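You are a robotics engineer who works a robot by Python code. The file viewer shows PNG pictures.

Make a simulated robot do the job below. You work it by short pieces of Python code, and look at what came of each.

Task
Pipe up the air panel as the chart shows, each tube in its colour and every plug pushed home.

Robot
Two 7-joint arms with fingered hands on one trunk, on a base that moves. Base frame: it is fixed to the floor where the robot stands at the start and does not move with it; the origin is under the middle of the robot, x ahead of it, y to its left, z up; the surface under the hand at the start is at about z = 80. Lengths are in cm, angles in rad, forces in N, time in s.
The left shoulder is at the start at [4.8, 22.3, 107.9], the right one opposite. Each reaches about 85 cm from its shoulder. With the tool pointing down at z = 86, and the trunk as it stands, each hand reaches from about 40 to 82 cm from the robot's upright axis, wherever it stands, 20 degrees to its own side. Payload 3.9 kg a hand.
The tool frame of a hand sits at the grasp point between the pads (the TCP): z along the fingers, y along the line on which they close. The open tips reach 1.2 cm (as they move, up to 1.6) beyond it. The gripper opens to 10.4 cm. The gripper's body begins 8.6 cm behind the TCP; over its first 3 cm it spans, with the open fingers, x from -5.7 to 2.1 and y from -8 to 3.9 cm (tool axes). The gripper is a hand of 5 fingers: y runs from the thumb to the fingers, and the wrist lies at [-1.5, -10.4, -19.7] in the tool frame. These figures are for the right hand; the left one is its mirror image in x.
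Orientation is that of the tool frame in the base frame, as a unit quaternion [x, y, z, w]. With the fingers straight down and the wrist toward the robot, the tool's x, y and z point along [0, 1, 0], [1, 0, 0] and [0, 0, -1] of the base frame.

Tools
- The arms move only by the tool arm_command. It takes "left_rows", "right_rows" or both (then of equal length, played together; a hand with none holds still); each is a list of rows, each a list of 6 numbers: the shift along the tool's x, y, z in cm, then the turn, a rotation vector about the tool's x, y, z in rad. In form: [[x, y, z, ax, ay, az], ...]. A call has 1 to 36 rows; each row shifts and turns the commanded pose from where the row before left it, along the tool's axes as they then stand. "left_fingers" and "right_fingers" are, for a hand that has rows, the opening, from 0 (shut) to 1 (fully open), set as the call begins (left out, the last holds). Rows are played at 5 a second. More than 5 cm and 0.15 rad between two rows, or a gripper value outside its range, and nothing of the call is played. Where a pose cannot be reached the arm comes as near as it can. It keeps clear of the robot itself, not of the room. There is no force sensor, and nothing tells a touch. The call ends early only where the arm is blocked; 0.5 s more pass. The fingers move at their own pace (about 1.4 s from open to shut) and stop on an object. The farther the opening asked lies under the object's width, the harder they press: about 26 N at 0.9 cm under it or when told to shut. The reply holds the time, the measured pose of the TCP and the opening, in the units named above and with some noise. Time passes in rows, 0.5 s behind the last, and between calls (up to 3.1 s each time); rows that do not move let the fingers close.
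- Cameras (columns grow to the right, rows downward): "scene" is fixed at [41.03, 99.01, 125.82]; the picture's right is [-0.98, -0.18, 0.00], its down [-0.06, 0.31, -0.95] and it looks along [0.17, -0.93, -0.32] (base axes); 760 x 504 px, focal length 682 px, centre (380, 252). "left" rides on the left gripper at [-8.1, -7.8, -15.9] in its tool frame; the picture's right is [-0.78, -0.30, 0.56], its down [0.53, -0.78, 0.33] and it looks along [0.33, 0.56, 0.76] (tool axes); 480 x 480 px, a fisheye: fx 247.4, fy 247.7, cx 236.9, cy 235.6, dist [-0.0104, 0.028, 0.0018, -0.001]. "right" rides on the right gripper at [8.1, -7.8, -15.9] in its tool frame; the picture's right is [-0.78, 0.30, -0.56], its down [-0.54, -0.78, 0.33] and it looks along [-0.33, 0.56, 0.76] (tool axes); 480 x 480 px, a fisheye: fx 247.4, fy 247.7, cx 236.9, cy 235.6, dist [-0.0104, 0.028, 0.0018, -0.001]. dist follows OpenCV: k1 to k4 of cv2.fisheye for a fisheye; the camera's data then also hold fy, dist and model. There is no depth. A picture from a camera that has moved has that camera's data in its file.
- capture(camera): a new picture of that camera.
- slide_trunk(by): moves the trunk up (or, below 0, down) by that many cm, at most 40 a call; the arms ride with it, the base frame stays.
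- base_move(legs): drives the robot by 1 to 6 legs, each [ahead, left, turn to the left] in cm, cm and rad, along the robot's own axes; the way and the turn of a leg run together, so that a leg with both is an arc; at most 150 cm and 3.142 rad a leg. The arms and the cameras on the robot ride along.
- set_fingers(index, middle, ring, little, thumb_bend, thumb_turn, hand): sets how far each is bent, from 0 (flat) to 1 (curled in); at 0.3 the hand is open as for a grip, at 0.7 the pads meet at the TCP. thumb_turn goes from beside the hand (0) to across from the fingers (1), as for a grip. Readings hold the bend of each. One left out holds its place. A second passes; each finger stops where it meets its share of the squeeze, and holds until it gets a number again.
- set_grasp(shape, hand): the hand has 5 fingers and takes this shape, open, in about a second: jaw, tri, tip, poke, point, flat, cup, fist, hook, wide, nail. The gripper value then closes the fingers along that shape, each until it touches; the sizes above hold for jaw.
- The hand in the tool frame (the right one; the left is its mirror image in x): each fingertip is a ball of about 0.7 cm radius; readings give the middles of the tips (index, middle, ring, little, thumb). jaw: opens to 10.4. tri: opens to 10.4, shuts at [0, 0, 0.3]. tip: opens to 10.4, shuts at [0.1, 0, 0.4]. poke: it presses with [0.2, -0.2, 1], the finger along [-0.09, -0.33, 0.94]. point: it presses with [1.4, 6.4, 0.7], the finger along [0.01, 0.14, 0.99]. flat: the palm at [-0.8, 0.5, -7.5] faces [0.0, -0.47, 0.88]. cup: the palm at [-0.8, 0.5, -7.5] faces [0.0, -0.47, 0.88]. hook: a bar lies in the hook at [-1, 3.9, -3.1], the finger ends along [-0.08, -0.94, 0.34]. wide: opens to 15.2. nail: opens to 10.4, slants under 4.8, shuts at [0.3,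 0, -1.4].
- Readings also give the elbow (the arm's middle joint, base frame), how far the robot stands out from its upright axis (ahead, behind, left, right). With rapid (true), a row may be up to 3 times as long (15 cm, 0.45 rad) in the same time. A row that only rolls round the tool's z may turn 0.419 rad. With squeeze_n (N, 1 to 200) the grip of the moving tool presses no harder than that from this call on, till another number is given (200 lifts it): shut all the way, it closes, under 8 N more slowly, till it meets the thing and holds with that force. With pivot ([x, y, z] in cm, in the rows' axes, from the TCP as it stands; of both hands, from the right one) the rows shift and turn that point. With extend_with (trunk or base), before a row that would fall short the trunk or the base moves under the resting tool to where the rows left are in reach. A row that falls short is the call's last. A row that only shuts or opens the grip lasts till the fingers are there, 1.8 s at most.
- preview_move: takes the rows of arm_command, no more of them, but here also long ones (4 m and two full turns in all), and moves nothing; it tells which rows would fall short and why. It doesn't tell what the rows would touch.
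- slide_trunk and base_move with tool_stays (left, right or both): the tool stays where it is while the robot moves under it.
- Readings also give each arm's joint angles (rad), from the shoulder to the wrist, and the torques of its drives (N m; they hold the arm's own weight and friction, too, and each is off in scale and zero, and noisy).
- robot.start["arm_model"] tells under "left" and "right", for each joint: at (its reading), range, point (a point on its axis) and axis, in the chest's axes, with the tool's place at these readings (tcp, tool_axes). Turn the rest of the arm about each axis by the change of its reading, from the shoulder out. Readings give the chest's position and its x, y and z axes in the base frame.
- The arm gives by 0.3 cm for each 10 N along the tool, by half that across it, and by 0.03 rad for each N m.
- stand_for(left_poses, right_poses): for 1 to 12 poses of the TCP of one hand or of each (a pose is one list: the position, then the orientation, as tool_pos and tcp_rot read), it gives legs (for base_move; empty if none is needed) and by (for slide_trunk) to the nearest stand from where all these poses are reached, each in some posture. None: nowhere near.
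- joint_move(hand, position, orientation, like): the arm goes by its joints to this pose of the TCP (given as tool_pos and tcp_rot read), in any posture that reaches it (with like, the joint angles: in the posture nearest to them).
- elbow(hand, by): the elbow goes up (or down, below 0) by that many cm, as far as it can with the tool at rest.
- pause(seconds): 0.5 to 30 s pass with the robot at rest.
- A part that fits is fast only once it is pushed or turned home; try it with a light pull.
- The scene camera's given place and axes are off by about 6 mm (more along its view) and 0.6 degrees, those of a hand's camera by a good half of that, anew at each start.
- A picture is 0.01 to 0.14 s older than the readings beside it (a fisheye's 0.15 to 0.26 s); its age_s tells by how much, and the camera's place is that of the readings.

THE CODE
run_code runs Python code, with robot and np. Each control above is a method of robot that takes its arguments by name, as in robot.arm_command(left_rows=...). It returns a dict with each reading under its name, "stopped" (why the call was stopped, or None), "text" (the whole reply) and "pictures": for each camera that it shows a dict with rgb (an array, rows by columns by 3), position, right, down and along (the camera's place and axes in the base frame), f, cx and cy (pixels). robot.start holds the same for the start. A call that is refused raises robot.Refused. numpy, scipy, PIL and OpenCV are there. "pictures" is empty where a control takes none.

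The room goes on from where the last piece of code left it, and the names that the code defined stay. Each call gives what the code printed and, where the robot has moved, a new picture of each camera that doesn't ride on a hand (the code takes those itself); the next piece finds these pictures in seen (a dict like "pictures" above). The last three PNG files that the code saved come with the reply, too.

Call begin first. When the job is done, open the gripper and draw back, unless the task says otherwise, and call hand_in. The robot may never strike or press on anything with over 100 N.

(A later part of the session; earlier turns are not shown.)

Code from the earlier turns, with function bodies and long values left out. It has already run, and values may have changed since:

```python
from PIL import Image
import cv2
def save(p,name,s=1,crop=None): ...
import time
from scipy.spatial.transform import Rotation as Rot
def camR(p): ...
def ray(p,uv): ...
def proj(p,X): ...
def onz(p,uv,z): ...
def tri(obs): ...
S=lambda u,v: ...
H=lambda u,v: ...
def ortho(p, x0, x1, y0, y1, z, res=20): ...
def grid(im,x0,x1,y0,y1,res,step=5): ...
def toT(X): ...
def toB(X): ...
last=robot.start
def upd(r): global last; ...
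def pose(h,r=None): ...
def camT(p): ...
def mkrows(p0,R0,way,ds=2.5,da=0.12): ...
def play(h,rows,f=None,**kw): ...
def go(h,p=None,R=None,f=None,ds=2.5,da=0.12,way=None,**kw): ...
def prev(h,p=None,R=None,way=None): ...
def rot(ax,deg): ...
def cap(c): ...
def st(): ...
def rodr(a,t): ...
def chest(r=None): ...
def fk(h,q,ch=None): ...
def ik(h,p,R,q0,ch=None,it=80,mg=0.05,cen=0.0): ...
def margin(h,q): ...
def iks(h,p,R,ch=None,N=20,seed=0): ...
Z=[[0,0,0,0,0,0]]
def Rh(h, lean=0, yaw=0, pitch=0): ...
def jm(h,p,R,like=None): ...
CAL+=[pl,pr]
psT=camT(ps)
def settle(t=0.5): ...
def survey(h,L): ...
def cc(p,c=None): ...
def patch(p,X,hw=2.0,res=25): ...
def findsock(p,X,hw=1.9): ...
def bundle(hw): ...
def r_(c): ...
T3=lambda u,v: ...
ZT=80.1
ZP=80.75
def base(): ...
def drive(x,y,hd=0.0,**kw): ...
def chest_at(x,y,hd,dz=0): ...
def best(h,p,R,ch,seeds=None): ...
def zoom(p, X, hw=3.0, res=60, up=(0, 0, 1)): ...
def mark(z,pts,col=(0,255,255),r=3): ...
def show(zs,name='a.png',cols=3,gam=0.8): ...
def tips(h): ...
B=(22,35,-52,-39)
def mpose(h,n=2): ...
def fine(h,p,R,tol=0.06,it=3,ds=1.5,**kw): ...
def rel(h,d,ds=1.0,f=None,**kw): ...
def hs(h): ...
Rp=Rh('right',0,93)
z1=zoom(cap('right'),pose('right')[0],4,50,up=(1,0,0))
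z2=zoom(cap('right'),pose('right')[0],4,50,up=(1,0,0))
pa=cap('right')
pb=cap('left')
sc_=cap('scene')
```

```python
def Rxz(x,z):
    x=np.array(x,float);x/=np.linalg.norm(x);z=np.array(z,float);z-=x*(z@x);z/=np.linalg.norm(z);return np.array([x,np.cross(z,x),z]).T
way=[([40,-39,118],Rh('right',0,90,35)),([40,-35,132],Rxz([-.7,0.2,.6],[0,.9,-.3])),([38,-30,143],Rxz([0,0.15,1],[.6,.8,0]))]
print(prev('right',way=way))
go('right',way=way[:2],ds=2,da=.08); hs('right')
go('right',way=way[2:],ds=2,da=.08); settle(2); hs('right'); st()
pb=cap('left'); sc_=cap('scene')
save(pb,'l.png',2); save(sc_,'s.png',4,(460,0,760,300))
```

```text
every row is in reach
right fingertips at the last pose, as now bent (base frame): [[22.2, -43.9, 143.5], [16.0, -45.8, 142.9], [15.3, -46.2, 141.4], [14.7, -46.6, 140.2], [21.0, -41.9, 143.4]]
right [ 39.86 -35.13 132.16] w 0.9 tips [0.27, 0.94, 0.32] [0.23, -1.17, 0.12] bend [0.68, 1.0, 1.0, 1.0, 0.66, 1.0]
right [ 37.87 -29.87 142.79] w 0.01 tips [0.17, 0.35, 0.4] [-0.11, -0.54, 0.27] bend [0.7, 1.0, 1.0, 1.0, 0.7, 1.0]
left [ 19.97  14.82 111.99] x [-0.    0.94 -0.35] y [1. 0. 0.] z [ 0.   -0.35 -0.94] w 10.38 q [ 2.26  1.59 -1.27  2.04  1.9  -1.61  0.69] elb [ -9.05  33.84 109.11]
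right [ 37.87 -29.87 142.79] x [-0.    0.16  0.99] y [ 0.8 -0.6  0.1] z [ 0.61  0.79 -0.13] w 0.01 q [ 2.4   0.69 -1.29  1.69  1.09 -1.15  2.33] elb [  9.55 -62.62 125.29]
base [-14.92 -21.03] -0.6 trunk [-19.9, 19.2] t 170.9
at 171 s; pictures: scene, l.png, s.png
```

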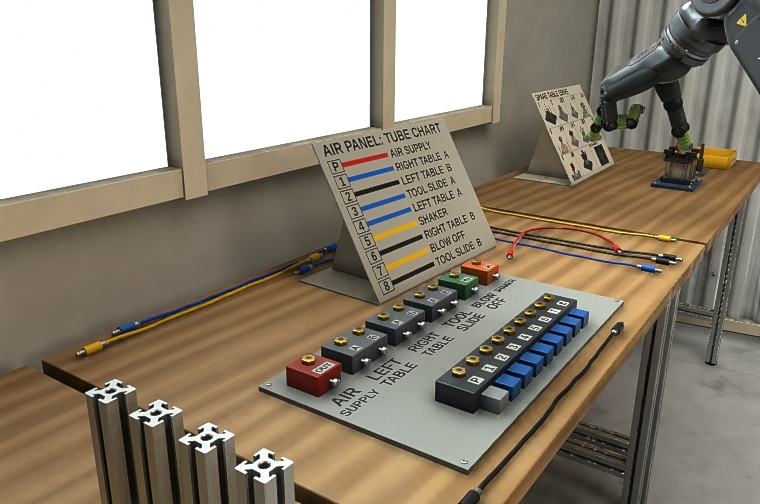

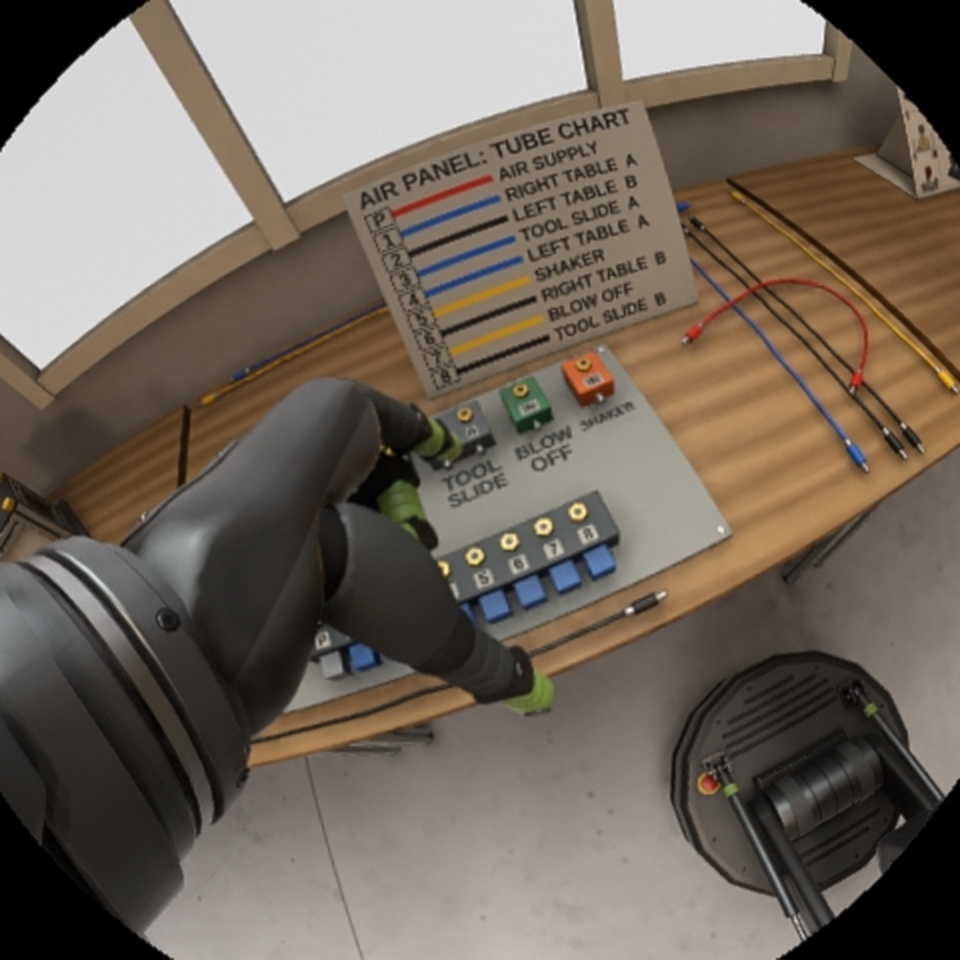

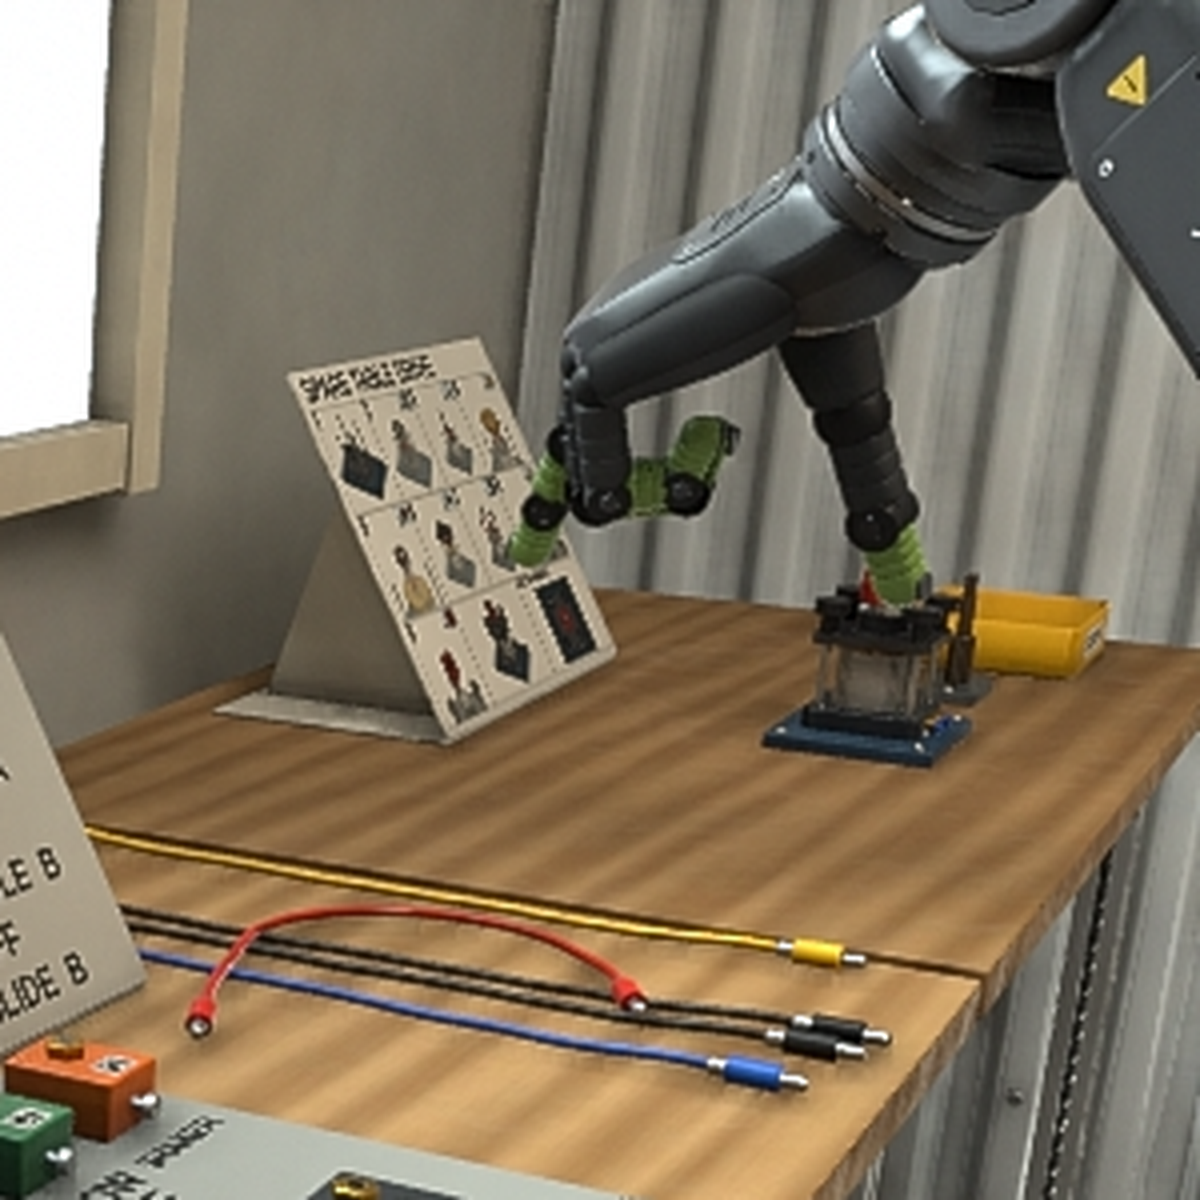

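```python
def mount(h):
    p=cc(cap(h)); t,R=p['tool']; return R.T@(p['position']-t),R.T@camR(p)
MT={h:mount(h) for h in ('left','right')}; print(MT)
def lookpose(h,X,vdir,D,uv,roll):
    # tool pose whose camera is D from X, sees it along vdir at pixel uv
    t,Rc=MT[h]; dummy=dict(CAL[0]); dummy.update(position=np.zeros(3),right=Rc[:,0],down=Rc[:,1],along=Rc[:,2]); d=ray(dummy,uv)[1]
    v=np.array(vdir,float); v/=np.linalg.norm(v)
    R=Rot.align_vectors([v,roll],[d,[0,0,1]],weights=[1e6,1])[0].as_matrix()
    return np.array(X)-D*v-R@t,R
play('right',Z,0.3)
go('right',way=[([36,-28,125],Rh('right',50,0,20)),([35,-25,108],Rh('right',0,0,0))],ds=4,da=.14)
X=np.array([35,-25,110.])
p,R=lookpose('left',X,[0,-1,0],16,(360,170),[0.3,0,-1]); print(p,R,prev('left',p,R))
```

```text
{'left': (array([ -8.3 ,  -8.22, -16.16]), array([[-0.78,  0.53,  0.34],
       [-0.29, -0.78,  0.55],
       [ 0.56,  0.33,  0.76]])), 'right': (array([  7.89,  -7.49, -15.81]), array([[-0.77, -0.54, -0.34],
       [ 0.29, -0.78,  0.56],
       [-0.56,  0.33,  0.76]]))}
off by 0.54 cm 0.004 rad
[ 46.89 -24.87 107.89] [[ 0.98  0.14  0.16]
 [ 0.21 -0.52 -0.82]
 [-0.03  0.84 -0.54]] every row is in reach
left fingertips at the last pose, as now bent (base frame): [[31.1, -45.6, 112.7], [33.7, -38.5, 110.1], [35.5, -38.0, 110.1], [36.7, -37.8, 110.4], [32.4, -39.3, 102.8]]
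at 176 s; pictures: scene
```

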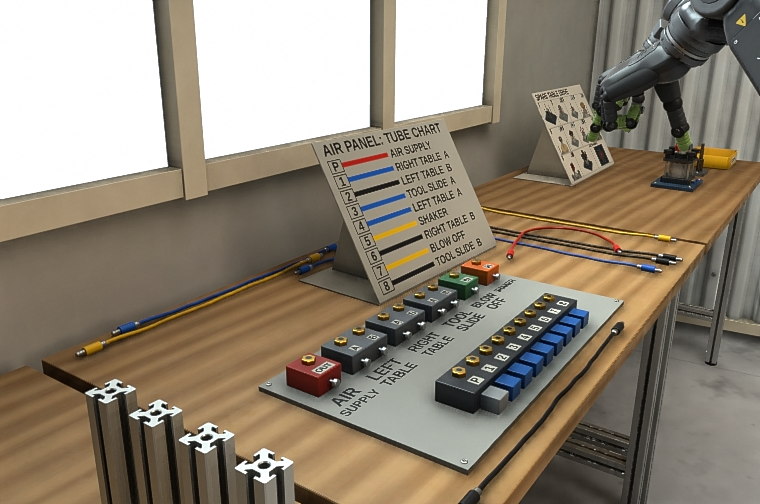

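```python
p,R=lookpose('left',X+[1,0,0],[0,-1,0],21,(360,170),[0.3,0,-1])
play('left',Z,0.2)
go('left',way=[(p+[-3,15,3],R),(p,R)],ds=3); settle()
zs=[]
for sh in ('tip','nail','tri'):
    upd(robot.set_grasp(shape=sh,hand='right'))
    for f in (0.3,0.125):
        play('right',Z,f); settle(1); hs('right')
        pt=pose('right')[0]
        z=zoom(cap('left'),pt+[0,0,3],6,40); mark(z,[pt]); mark(z,tips('right')[[0,4]],(255,0,0),r=28); zs.append(z)
show([zs[i] for i in (0,2,4,1,3,5)])
```

```text
right [ 35.  -24.7 108.3] w 2.88 tips [0.06, 2.28, 0.37] [0.04, -2.36, 0.27] bend [0.57, 0.93, 0.95, 0.96, 0.59, 1.0]
right [ 35.  -24.7 108.3] w 1.05 tips [0.0, 1.28, 0.36] [-0.01, -1.43, 0.26] bend [0.64, 0.93, 0.95, 0.96, 0.65, 1.0]
right [ 35.  -24.7 108.3] w 3.08 tips [0.11, 2.3, -1.36] [0.14, -2.34, -1.46] bend [0.7, 0.93, 0.95, 0.96, 0.5, 1.0]
right [ 35.  -24.7 108.3] w 1.28 tips [0.29, 1.39, -1.32] [0.24, -1.41, -1.49] bend [0.73, 0.93, 0.95, 0.96, 0.5, 1.0]
right [ 35.  -24.7 108.3] w 2.96 tips [0.91, 2.26, 0.39] [0.05, -2.3, 0.27] bend [0.57, 0.58, 0.95, 0.96, 0.59, 1.0]
right [ 35.  -24.7 108.3] w 1.21 tips [0.94, 1.32, 0.35] [0.03, -1.39, 0.28] bend [0.65, 0.65, 0.95, 0.96, 0.65, 1.0]
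at 204 s; pictures: scene, a.png
```

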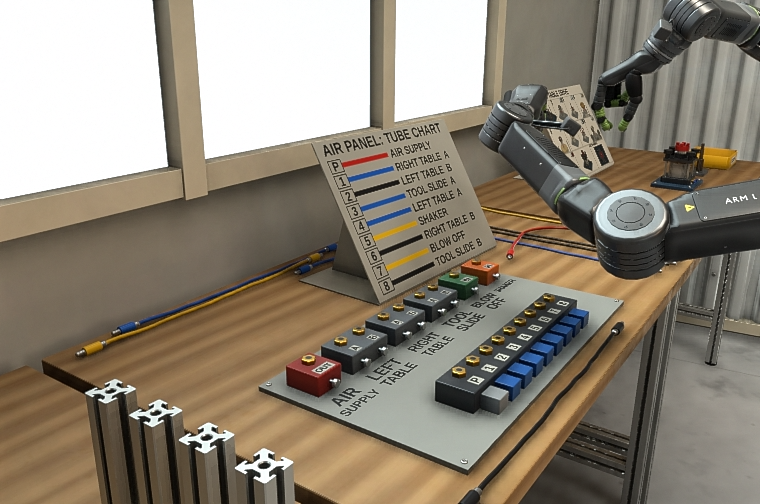

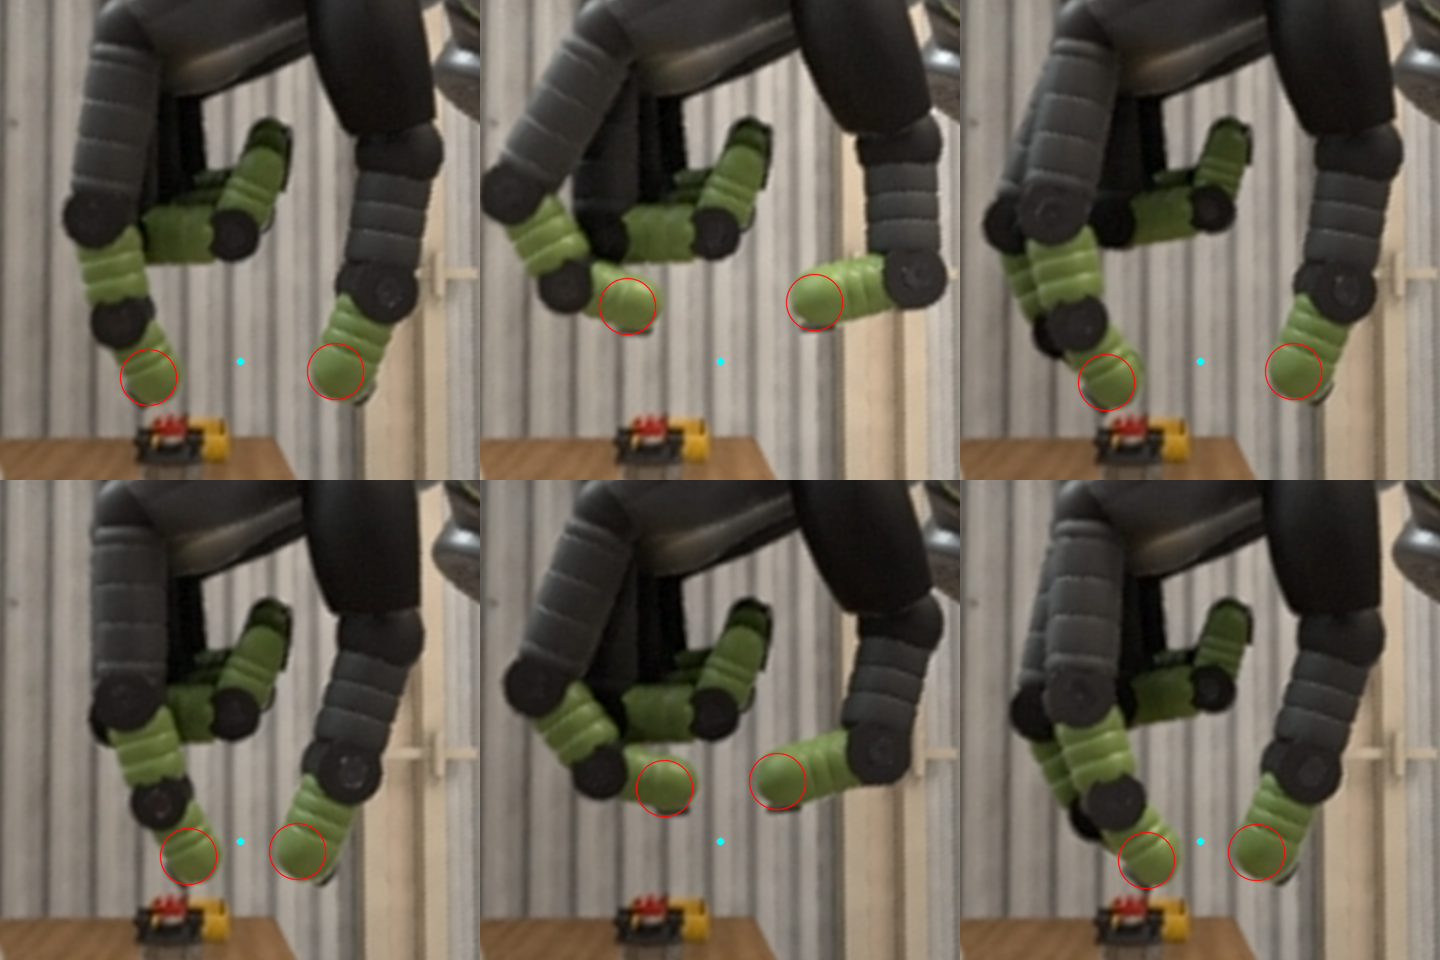

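```python
p,R=pose('left')
go('left',way=[(p+[-6,15,3],R),([25,12,108],Rh('left',30))],ds=3)
go('right',[36,-32,98],Rh('right',30,0),ds=3); settle()
pa=cc(cap('right')); pb=cc(cap('left'))
B=(18,62,-55,-5)
Image.fromarray(np.hstack([grid(ortho(p,*B,ZP,16),*B,16) for p in (pa,pb)])).save('a.png')
```

```text
at 211 s; pictures: scene, a.png
```

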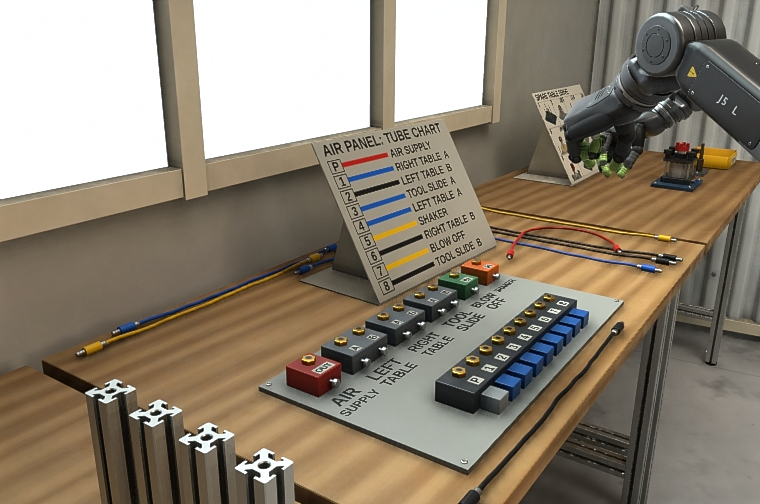

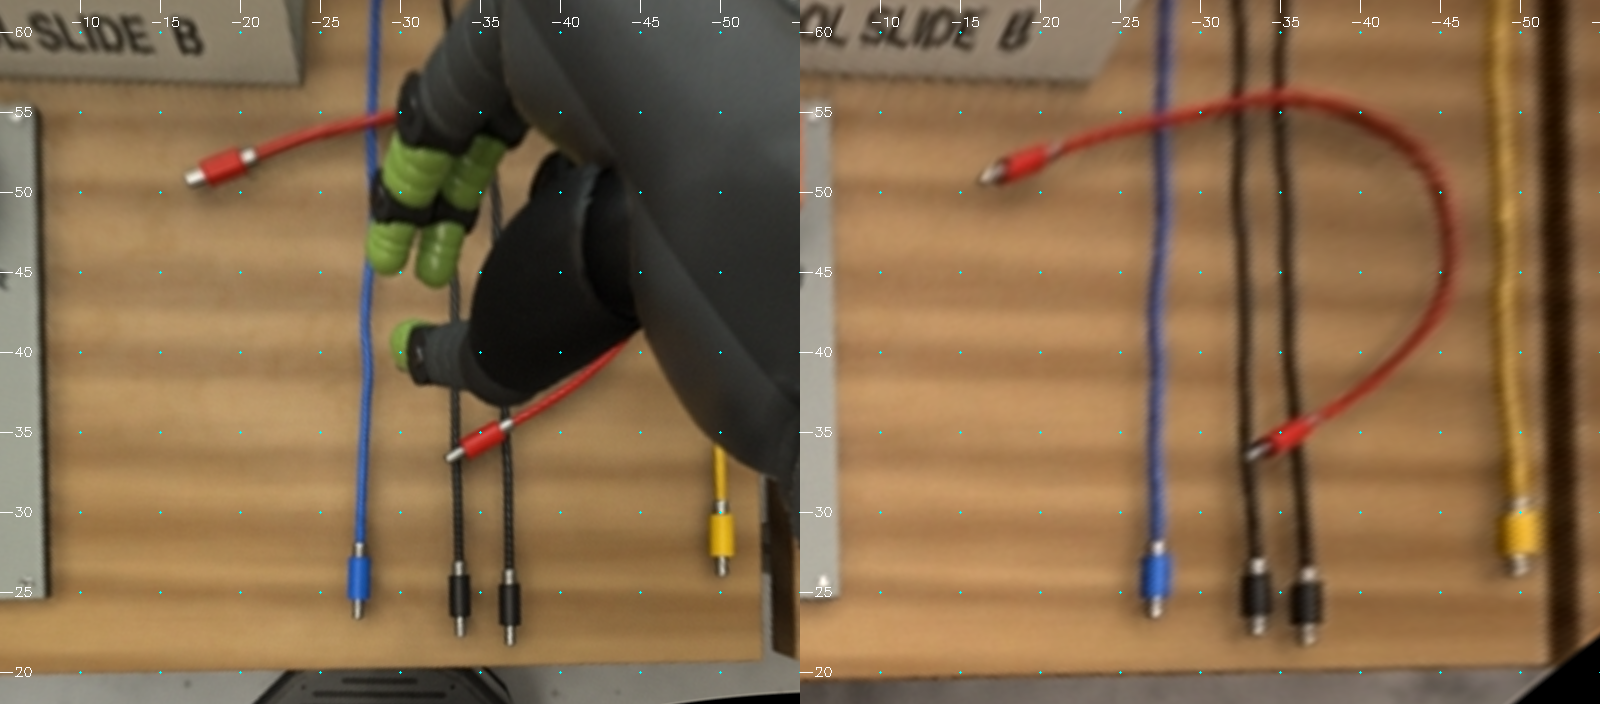

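```python
c0,c1,cs=cc(CAL[0]),cc(CAL[1]),cc(psT)
print('chart TL',tri([(c0,H(592,145)),(c1,H(387,152)),(cs,(312,143))]))
print('chart TR',tri([(c0,H(835,141)),(c1,H(762,253)),(cs,(441,119))]))
print('chart BL',tri([(c0,H(628,380)),(c1,H(337,391)),(cs,(379,304))]))
print('mullion bottom',tri([(c0,H(441,190)),(c1,H(341,165)),(cs,(187,200))]),tri([(c0,H(472,184)),(c1,H(368,167)),(cs,(207,196))]))
print('table back corner',tri([(cc(CAL[2]),H(698,176)),(cs,(41,361)),(cc(CAL[3]),H(499,313))]))
```

```text
chart TL (array([ 73.08,  17.74, 106.51]), array([0.11, 0.3 , 0.4 ]))
chart TR (array([ 71.84, -23.83, 106.97]), array([0.43, 0.23, 0.36]))
chart BL (array([58.4 , 18.39, 80.76]), array([0.03, 0.01, 0.02]))
mullion bottom (array([88.57, 33.01, 97.26]), array([0.23, 0.1 , 0.3 ])) (array([88.79, 28.42, 97.16]), array([0.29, 0.1 , 0.2 ]))
table back corner (array([84.78, 63.31, 80.56]), array([0.67, 0.39, 0.35]))
at 211 s; pictures: none, as the robot has not moved
```

```python
HS=np.array([[0.2,2.3,-.9,.8],[.6,3.2,-3.5,.9],[.9,3,-6,1],[1.2,2.7,-8,1.2],[0,-3.1,-1.8,.9],[.3,-3.9,-5,1.2],[.5,-3.5,-9,2],
 [-1,2.9,-3.2,.9],[-2.8,2.9,-3.9,.9],[-4.6,2.7,-4.8,.9],[-1,.2,-3.2,.8],[-2.6,0,-4,.8],[-4,0,-4.8,.8],[-1.5,0,-10,3.5],[-4,1.5,-8.5,1.8],[-1.5,-4,-12,3.8],[-1.5,-7.1,-15.3,4.5],[-1.5,-10.4,-19.7,6],[8.1,-7.8,-15.9,2.6],[4.5,-8.5,-16.5,2]])
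HN='iDIP iPIP iP iMCP tIP tMCP tbase mPIP rPIP lPIP mDIP rDIP lDIP palm lMCP palm2 flange wrist cam bracket'.split()
BOX={'table':([20,-200,70],[87,200,ZT]),'plate':([24,-7,80],[55,51,80.8]),'manif':([28.5,4.8,80],[34.2,40.2,84.6]),'sol':([25.5,6,80],[29,39,83]),'dev':([45,-3.5,80],[52,48.5,84.6]),'wall':([89.5,-200,0],[99,200,200]),'sill':([88,-200,97],[99,200,200]),'posts':([23,75,80],[48,81,96.5]),'mach':([50,88,80],[78,115,98])}
def clear(C,r):
    out={}
    for n,(lo,hi) in BOX.items():
        d=np.maximum(np.array(lo)-C,C-np.array(hi)); out[n]=np.linalg.norm(np.maximum(d,0),axis=1)+np.minimum(d.max(1),0)-r
    nrm=np.array([-25.8,0,14.8])/np.hypot(25.8,14.8)
    d=np.c_[(C-[57.3,0,80.5])@nrm,C[:,1]-18.5,-24-C[:,1],C[:,2]-107,C[:,0]-77]
    out['chart']=np.linalg.norm(np.maximum(d,0),axis=1)+np.minimum(d.max(1),0)-r
    return out
def spheres(h,p,R,q=None,ch=None):
    L=HS[:,:3]*[1 if h=='right' else -1,1,1]; C=p+L@R.T; r=HS[:,3]; N=list(HN)
    if q is not None:
        P=fk(h,q,ch)[2]; E=[P[3]+(P[5]-P[3])*t for t in (0,.25,.5,.75)]+[(P[1]+P[3])/2]
        C=np.r_[C,E]; r=np.r_[r,[7,6,5.5,5,6.5]]; N+=['elbow','fa1','fa2','fa3','upper']
    return C,r,N
def chk(h,p,R,q=None,ch=None,k=3):
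    C,r,N=spheres(h,np.array(p,float),R,q,ch); o=clear(C,r)
    L=sorted([(round(float(v.min()),1),n,N[v.argmin()]) for n,v in o.items()])
    return L[:k]
def handgap(pl_,Rl,pr_,Rr):
    a,ra,Na=spheres('left',np.array(pl_,float),Rl); b,rb,Nb=spheres('right',np.array(pr_,float),Rr)
    D=np.linalg.norm(a[:,None]-b[None],axis=2)-ra[:,None]-rb[None]; i,j=np.unravel_index(D.argmin(),D.shape); return round(float(D.min()),1),Na[i],Nb[j]
XA=np.array([51.6,-18.85,ZP]); Rp=Rh('right',0,19.5)
print(chk('right',XA+[0,0,.5],Rp),prev('right',XA+[0,0,.5],Rp)[:100])
for uv,roll in (((330,330),[0,0,-1]),((330,330),[0,-1,-1]),((380,240),[0,-1,-1]),((330,380),[0,0,-1]),((250,420),[0,0,-1])):
    p,R=lookpose('left',XA+[0,0,2],[0.4,-0.9,-0.3],26,uv,roll); q,n=ik('left',p,R,last['left_joint angles'],cen=.3)
    print(uv,p,R[:,2],R[:,1],chk('left',p,R,q),handgap(p,R,XA,Rp),prev('left',p,R)[:60])
```

```text
[(1.3, 'table', 'iDIP'), (3.1, 'chart', 'iDIP'), (10.1, 'plate', 'iPIP')] every row is in reach
right fingertips at the last pose, as now bent (base frame): [[40.1, -38.2, 80
(330, 330) [ 45.32 -15.65  91.66] [ 0.35 -0.79 -0.5 ] [-0.77 -0.55  0.33] [(3.9, 'manif', 'fa1'), (4.3, 'dev', 'cam'), (4.9, 'sol', 'elbow')] (-1.5, 'rPIP', 'cam') every row is in reach
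left fingertips at the last pose, as n
(330, 330) [ 49.24 -14.32  92.89] [ 0.25 -0.85 -0.47] [-0.43 -0.53  0.73] [(4.0, 'manif', 'fa1'), (4.3, 'dev', 'cam'), (5.5, 'sol', 'fa1')] (1.5, 'iPIP', 'cam') every row is in reach
left fingertips at the last pose, as n
(380, 240) [55.2  -5.29 79.1 ] [ 0.19 -0.82 -0.54] [ 0.9  -0.07  0.43] [(-5.9, 'dev', 'flange'), (-4.5, 'manif', 'fa2'), (-3.9, 'sol', 'fa2')] (11.4, 'iDIP', 'iPIP') every row is in reach
left fingertips at the last pose, as n
(330, 380) [ 38.53 -15.25  85.55] [ 0.34 -0.76 -0.56] [-0.94 -0.22 -0.27] [(4.2, 'dev', 'cam'), (4.4, 'table', 'iDIP'), (6.5, 'manif', 'cam')] (2.2, 'palm2', 'cam') left hand would fall short: row 3 (row 3: joint 5, 7 at its 
(250, 420) [ 38.4  -13.56  81.16] [ 0.24 -0.55 -0.8 ] [-0.96 -0.23 -0.14] [(0.5, 'table', 'iDIP'), (4.2, 'dev', 'cam'), (4.2, 'plate', 'tMCP')] (1.8, 'palm2', 'cam') every row is in reach
left fingertips at the last pose, as n
at 211 s; pictures: scene
```

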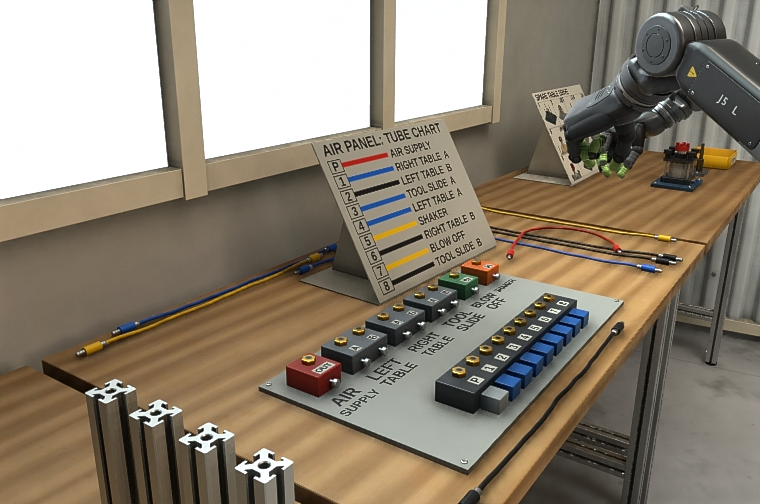

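```python
go('right',XA+[0,0,6],Rp,f=0.27,ds=3)
fine('right',XA+[0,0,1.7],Rp); pa=cc(cap('right'))
rel('right',[0,0,-1.2],0.5); settle()
def ft(h,idx=(0,1,4)): return np.array(last[h+'_fingertips'])[list(idx)].ravel()
print(pose('right')[0],ft('right'))
play('right',Z,0.0,squeeze_n=10); settle()
zs=[]
def watch(h,n,dt,up=None):
    for i in range(n):
        settle(dt); print(last['t'],last[h+'_width'],ft(h)); p,R=pose(h); zs.append(zoom(cap(h),p,3.5,50,up=-R[:,0]*(1 if h=='right' else -1) if up is None else up))
watch('right',1,.5)
rel('right',[0,0,3],0.8)
watch('right',7,4)
show(zs,cols=4)
```

```text
[ 51.59 -18.93  81.3 ] [ 0.91  2.08  0.49 -0.83  2.12  0.43 -0.01 -2.18  0.38]
221.9 0.7 [ 0.9   1.01  0.43 -0.85  1.08  0.43 -0.06 -1.38  0.26]
227.2 0.69 [ 0.96  1.    0.4  -0.83  1.03  0.42  0.05 -1.29  0.34]
231.2 0.69 [ 0.96  0.98  0.37 -0.83  1.03  0.42 -0.04 -1.26  0.31]
235.2 0.69 [ 0.96  0.98  0.37 -0.83  1.03  0.42 -0.04 -1.26  0.31]
239.2 0.63 [ 0.96  0.98  0.37 -0.91  0.98  0.38  0.   -1.35  0.27]
243.2 0.66 [ 0.96  0.98  0.37 -0.91  0.98  0.38  0.   -1.35  0.27]
247.2 0.65 [ 0.85  1.01  0.41 -0.91  0.98  0.38 -0.13 -1.42  0.28]
251.2 0.65 [ 0.94  0.88  0.43 -0.76  1.12  0.42 -0.13 -1.42  0.28]
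at 251 s; pictures: scene, a.png
```

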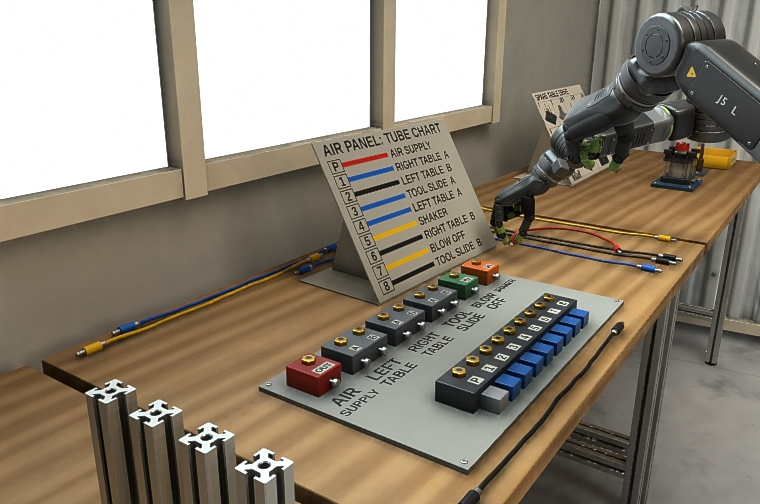

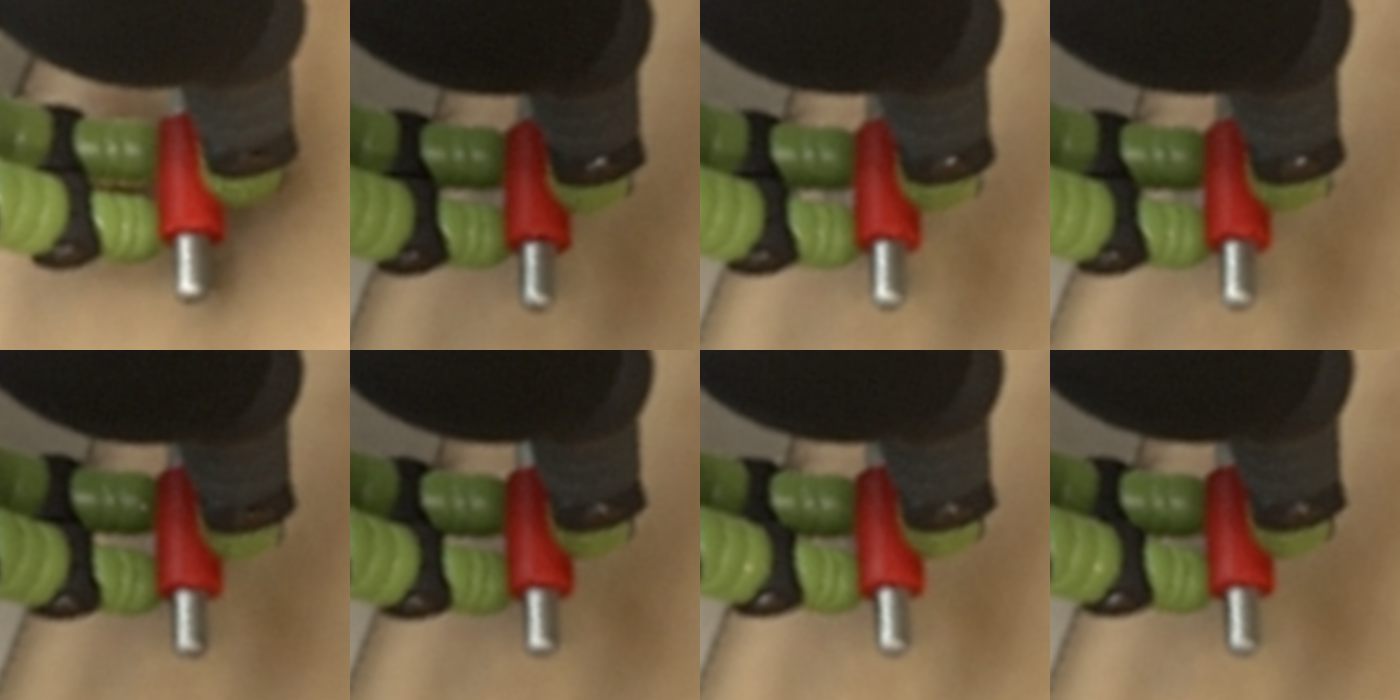

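```python
zs=[]
way=[([47,-26,105],Rh('right',25,10)),([42,-28,125],Rh('right',55,-10,10)),([40,-24,143],Rh('right',80,-30,10))]
print(prev('right',way=way)[:200])
for w in way:
    go('right',*w,ds=2,da=.08); watch('right',1,.5)
watch('right',1,3)
show(zs,cols=4); pb=cc(cap('left')); save(pb,'l.png',2)
```

```text
every row is in reach
right fingertips at the last pose, as now bent (base frame): [[26.9, -39.4, 143.8], [26.9, -39.7, 142.2], [19.6, -41.5, 141.6], [19.1, -41.7, 140.5], [25.7, -37.5, 142.8]]
254.7 0.7 [ 0.77  0.84  0.38 -0.92  1.09  0.39  0.01 -1.35  0.23]
258.7 0.71 [ 0.77  0.84  0.38 -0.92  1.09  0.39  0.01 -1.35  0.23]
261.8 0.77 [ 0.96  0.9   0.36 -0.92  1.09  0.39 -0.1  -1.42  0.31]
264.9 0.72 [ 0.96  1.04  0.4  -0.92  1.09  0.39 -0.02 -1.37  0.27]
at 265 s; pictures: scene, a.png, l.png
```

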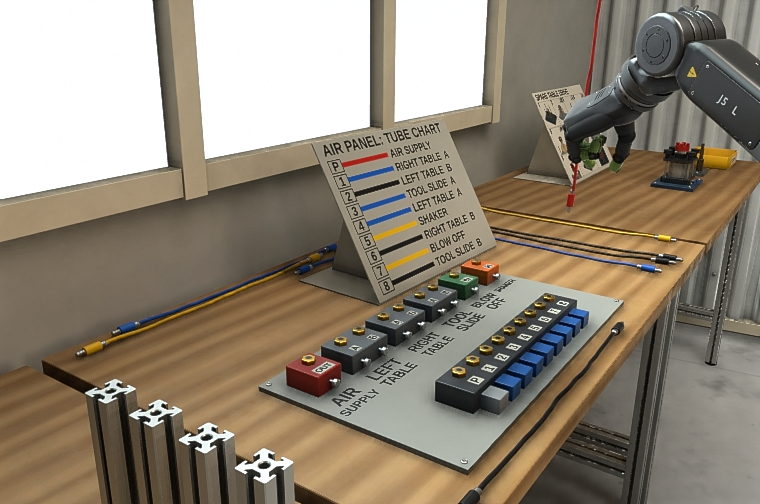

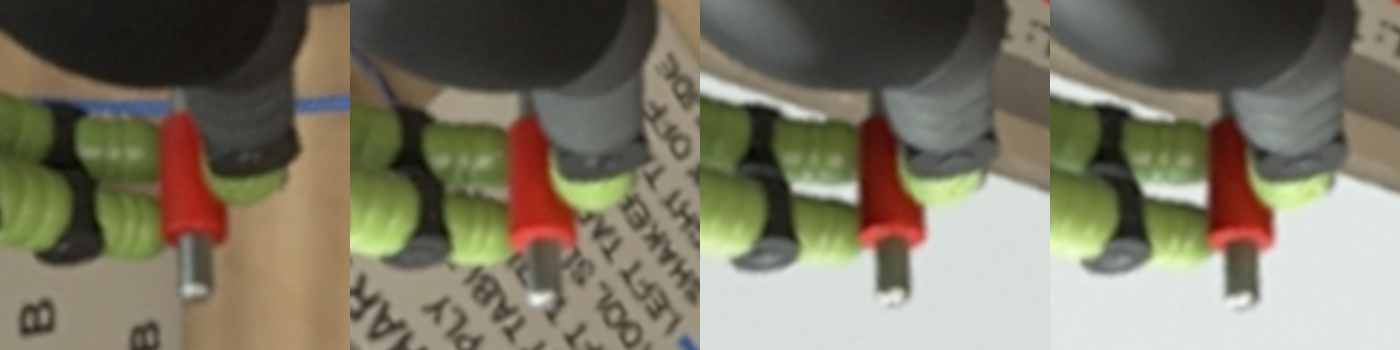

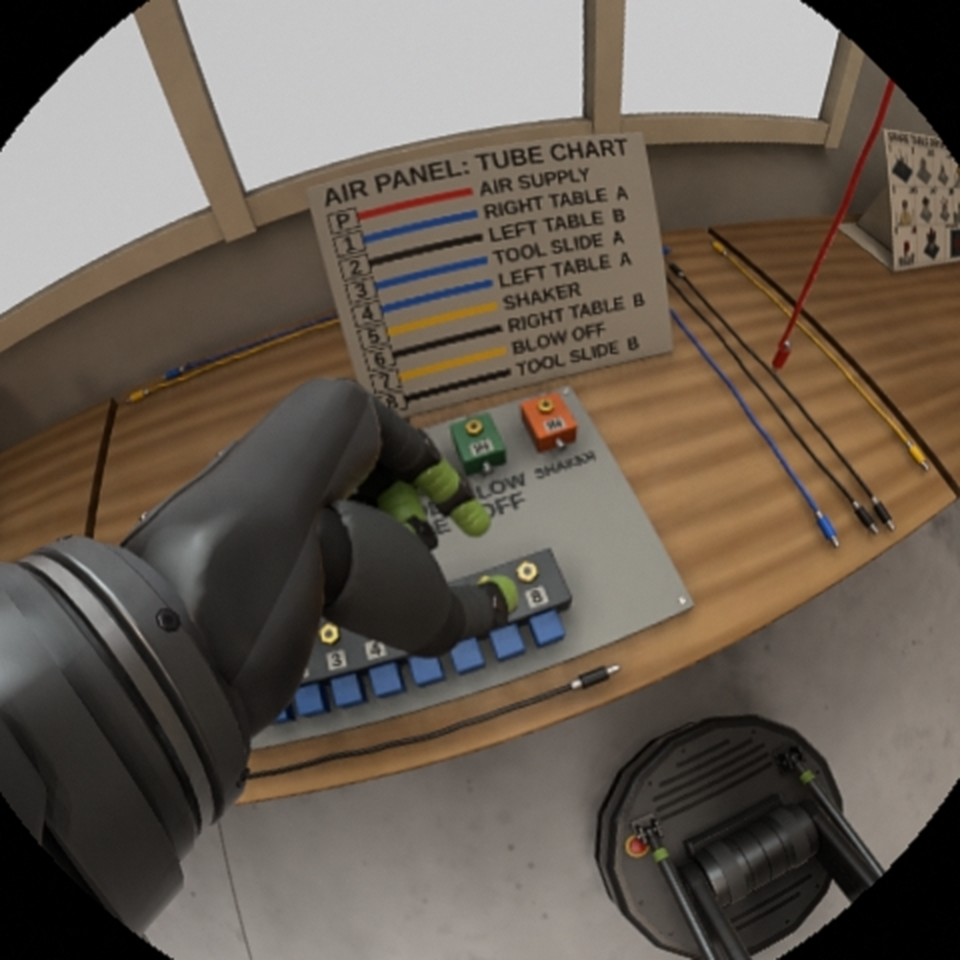

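```python
sc_=cc(cap('scene')); X,e=tri([(sc_,(570,199)),(pb,H(781,358))]); print(X,e)
upd(robot.set_grasp(shape='tri',hand='left')); play('left',Z,0.35)
go('left',X+[-3,9,3],Rh('left',40,0),ds=3)
zs=[]
for i in range(6):
    settle(0.7); zs.append(zoom(cap('left'),X,5,40)); zs.append(zoom(cap('scene'),X,5,40))
show(zs[0:8:2]+zs[1:8:2]+zs[8:],cols=4); print(last['right_width'])
```

```text
[ 42.07 -25.59  92.8 ] [0.38 0.38]
0.73
at 280 s; pictures: scene, a.png
```

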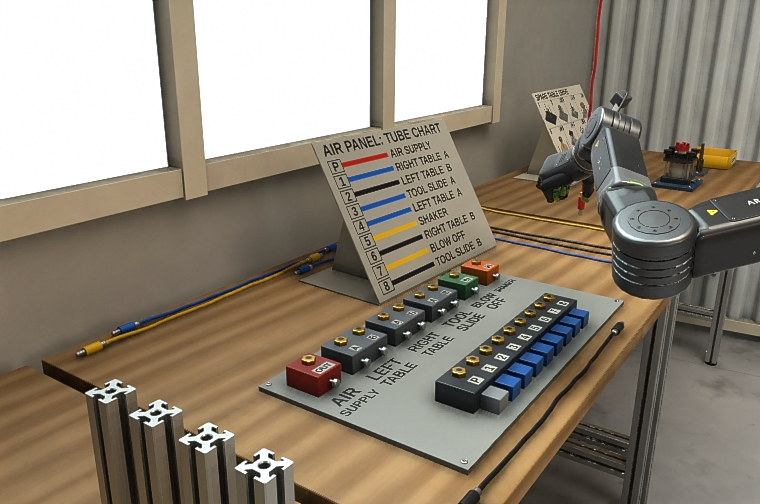

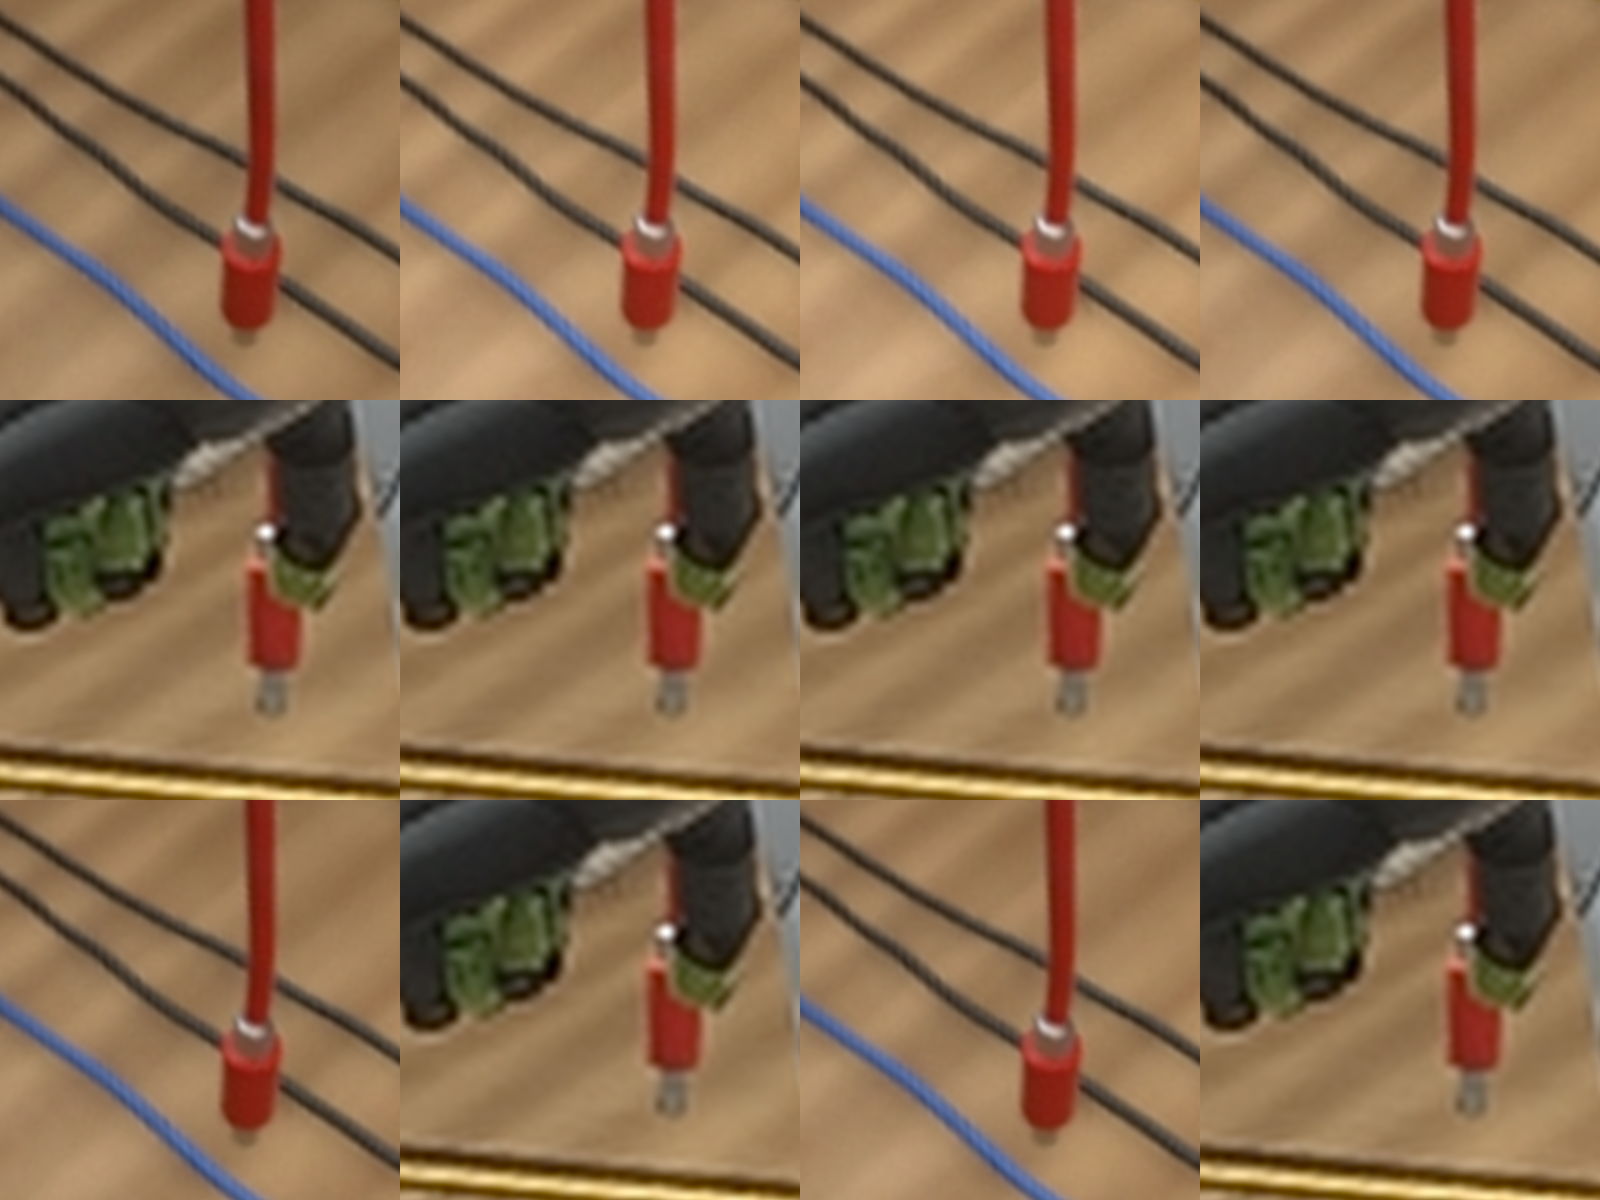

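```python
def unit(v): v=np.asarray(v,float); return v/np.linalg.norm(v,axis=-1,keepdims=True)
def colmap(im,col):
    im=im.astype(np.float32); R,G,B_=im[...,0],im[...,1],im[...,2]; mx=im.max(2)+12
    if col=='red': f=((R-np.maximum(G,B_))/mx-0.27)/0.28
    elif col=='blue': f=((B_-R)/mx-0.08)/0.35
    elif col=='yellow': f=np.minimum(((G-B_)/(G+10)-0.45)/0.28,((R-G)/mx+0.0)/0.1)
    else: f=np.minimum((115-mx)/55,(0.42-(im.max(2)-im.min(2))/mx)/0.2)
    return np.clip(f,0,1)
def prep(p,col):
    k='prep'+col
    if k not in p:
        im=cv2.resize(p['rgb'],None,fx=3,fy=3,interpolation=cv2.INTER_CUBIC)
        p[k]=np.dstack([np.sqrt(im.astype(np.float32)/255),colmap(im,col)]).astype(np.float32)
    return p[k]
# samples: (s, r, theta, kind, part); kind 0 side, 1 front arc, 2 back arc
SM=[]
for sg in (0,np.pi):
    SM+=[(s,.65,sg,0,0) for s in np.linspace(-1.15,1.15,9)]+[(s,.3,sg,0,1) for s in np.linspace(1.55,2.35,4)]+[(s,.38,sg,0,1) for s in (-1.6,-1.9)]+[(s,.28,sg,0,2) for s in (-2.4,-2.8,-3.2)]
SM+=[(1.3,.65,t,1,0) for t in np.linspace(.45,np.pi-.45,7)]+[(-1.3,.65,-t,2,0) for t in (.4,.65,np.pi-.65,np.pi-.4)]+[(2.5,.27,t,1,1) for t in (1.1,1.57,2.04)]+[(-2.1,.33,-t,3,2) for t in (1.3,1.84)]
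SM=np.array(SM)
def sil(o,c,a):
    v=unit(c-o); n=unit(np.cross(a,v)); m=np.cross(v,n); w=np.cross(n,a); w=w*np.sign((w*m).sum(-1,keepdims=True)); m=m*np.sign((m*a).sum(-1,keepdims=True))
    s,r,t,kd=SM[:,0,None],SM[:,1,None],SM[:,2,None],SM[:,3,None]
    E=lambda x:x[:,None,:]
    P=E(c)+s*E(a)+r*(np.cos(t)*E(n)+np.sin(t)*E(w))
    k=np.abs((w*m).sum(-1))[:,None,None]
    N=unit(np.cos(t)*E(n)*(k+.05)+np.sin(t)*E(m)); N=np.where(kd==3,-N,N)
    ca=np.abs((a*v).sum(-1))[:,None]; ta=np.sqrt(1-ca**2)/(ca+1e-6)
    av=(a*v).sum(-1)[:,None]
    hid=(SM[:,4]>0)&(np.sign(SM[:,0])*av>0)&((np.abs(SM[:,0])-1.3)*ta<np.sqrt(np.clip(.65**2-SM[:,1]**2,0,1))*np.where(SM[:,3]==0,1,.6))
    return P,N,hid
def occl(p,P):
    o=p['position']; occ=np.zeros(P.shape[:-1],bool); d=P-o; L=np.linalg.norm(d,axis=-1); d=d/L[...,None]
    for C,r in p.get('occ',[]):
        t=d@(C-o); occ|=(np.sum((C-o)**2)-t*t<r*r)&(t<L-0.3)
    return occ
def score(views,col,c,a,wide=1.0):
    tot=0
    for p in views:
        I=prep(p,col); P,N,hid=sil(p['position'],c,a); dl=wide*max(0.07,0.9*np.linalg.norm(c.mean(0)-p['position'])/p['f'])
        def sm(Q):
            uv=((proj(p,Q)+.5)*3-.5).astype(np.float32); return cv2.remap(I,uv[...,0],uv[...,1],cv2.INTER_LINEAR)
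        A=sm(P-N*dl);Bo=sm(P+N*dl)
        g=np.linalg.norm(A[...,:3]-Bo[...,:3],axis=-1); g=g/(g+0.3)*1.6
        cs=np.where(SM[:,4]==1,0.6*g*(1-A[...,3]*.7),0.5*(A[...,3]-Bo[...,3])+0.6*g*(0.2+0.8*A[...,3]))
        cs=np.where(SM[:,4]==2,cs*.5,cs); cs=np.where(hid|occl(p,P),0.15,cs)
        tot=tot+p.get('wt',1)*cs.mean(1)
    return tot/sum(p.get('wt',1) for p in views)
def fitplug(views,col,c0,a0,sc=0.5,sa=0.15,N=300,it=22,seed=0,prior=None):
    g=np.random.default_rng(seed); a0=unit(a0); e1=unit(np.cross(a0,[.3,.5,.8] if abs(a0@unit([.3,.5,.8]))<.9 else [1,0,0])); e2=np.cross(a0,e1)
    sd=np.broadcast_to(np.asarray(sc,float),(3,)); mu=np.zeros(5); C=np.diag(np.r_[sd**2,sa**2,sa**2])
    for i in range(it):
        x=g.multivariate_normal(mu,C,N*(5 if i<2 else 1)); c=c0+x[:,:3]; a=unit(a0+x[:,3:4]*e1+x[:,4:5]*e2)
        s=score(views,col,c,a,wide=float(np.clip(np.sqrt(np.trace(C[:3,:3]))*4,1,3)))
        if prior: s=s-prior(c,a)
        el=x[np.argsort(-s)[:N//10]]; d=el-mu; mu=el.mean(0); C=0.25*C+0.75*(0.7*np.cov(el.T)+0.3*d.T@d/len(d))+1e-6*np.eye(5)
    c=c0+mu[:3]; a=unit(a0+mu[3]*e1+mu[4]*e2)
    return c,a,np.array([float(score([p],col,c[None],a[None])[0]) for p in views])
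def over(p,c,a,hw=3.2,res=55,ctr=None,up=(0,0,1)):
    z=zoom(p,c if ctr is None else ctr,hw,res,up); P,N,hid=sil(z['position'],c[None],a[None])
    mark(z,P[0][~hid[0]&~occl(p,P[0])],(0,255,255),1); return z
def fingocc(h):
    p,R=pose(h); T=np.array(last[h+'_fingertips']); m=np.array([1 if h=='right' else -1,1,1]); out=[]
    for t,d,rr_ in ((T[4],[0,-1.4,-2.1],.85),(T[0],[.1,.7,-1.25],.75),(T[1],[0,.7,-1.25],.75)):
        for k in (0,.5,1): out.append((p+R@(t+k*np.array(d)*m),.72+(rr_-.72)*k))
    for k in (.33,.66,1): out.append((p+R@(T[4]+[0,-1.4,-2.1]+k*np.array([.3,-1,-3.2])*m),1.0))
    out.append((p+R@(np.array([.5,-3.3,-8])*m),1.9))
    return out
def vw(c):
    p=cc(cap(c)); p['occ']=fingocc('left')+fingocc('right'); return p
V=[vw('left')]
X=np.array([39.9,-25.6,92.9])
for dp,R in (([-3,7,-1],Rh('left',70,30)),([-2,7,0],Rh('left',60,-35))):
    print(chk('left',X+dp,R),prev('left',X+dp,R)[:50])
    go('left',X+dp,R,ds=3); settle(); V.append(vw('left'))
t0=time.time()
for seed in (0,1):
    c,a,s=fitplug(V,'red',X,[0,0,-1],1.2,.12,seed=seed); print(c,a,s,time.time()-t0)
show([over(p,c,a) for p in V])
```

```text
[(8.2, 'table', 'lPIP'), (8.8, 'plate', 'lMCP'), (12.2, 'dev', 'lPIP')] every row is in reach
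left fingertips at the last 
[(10.3, 'dev', 'palm2'), (10.3, 'table', 'lPIP'), (11.9, 'manif', 'wrist')] every row is in reach
left fingertips at the last 
[ 39.61 -24.63  92.7 ] [ 0.02  0.01 -1.  ] [0.53 0.57 0.56] 3.572361469268799
[ 39.61 -24.63  92.7 ] [ 0.02  0.01 -1.  ] [0.53 0.57 0.55] 5.147125005722046
at 285 s; pictures: scene, a.png
```

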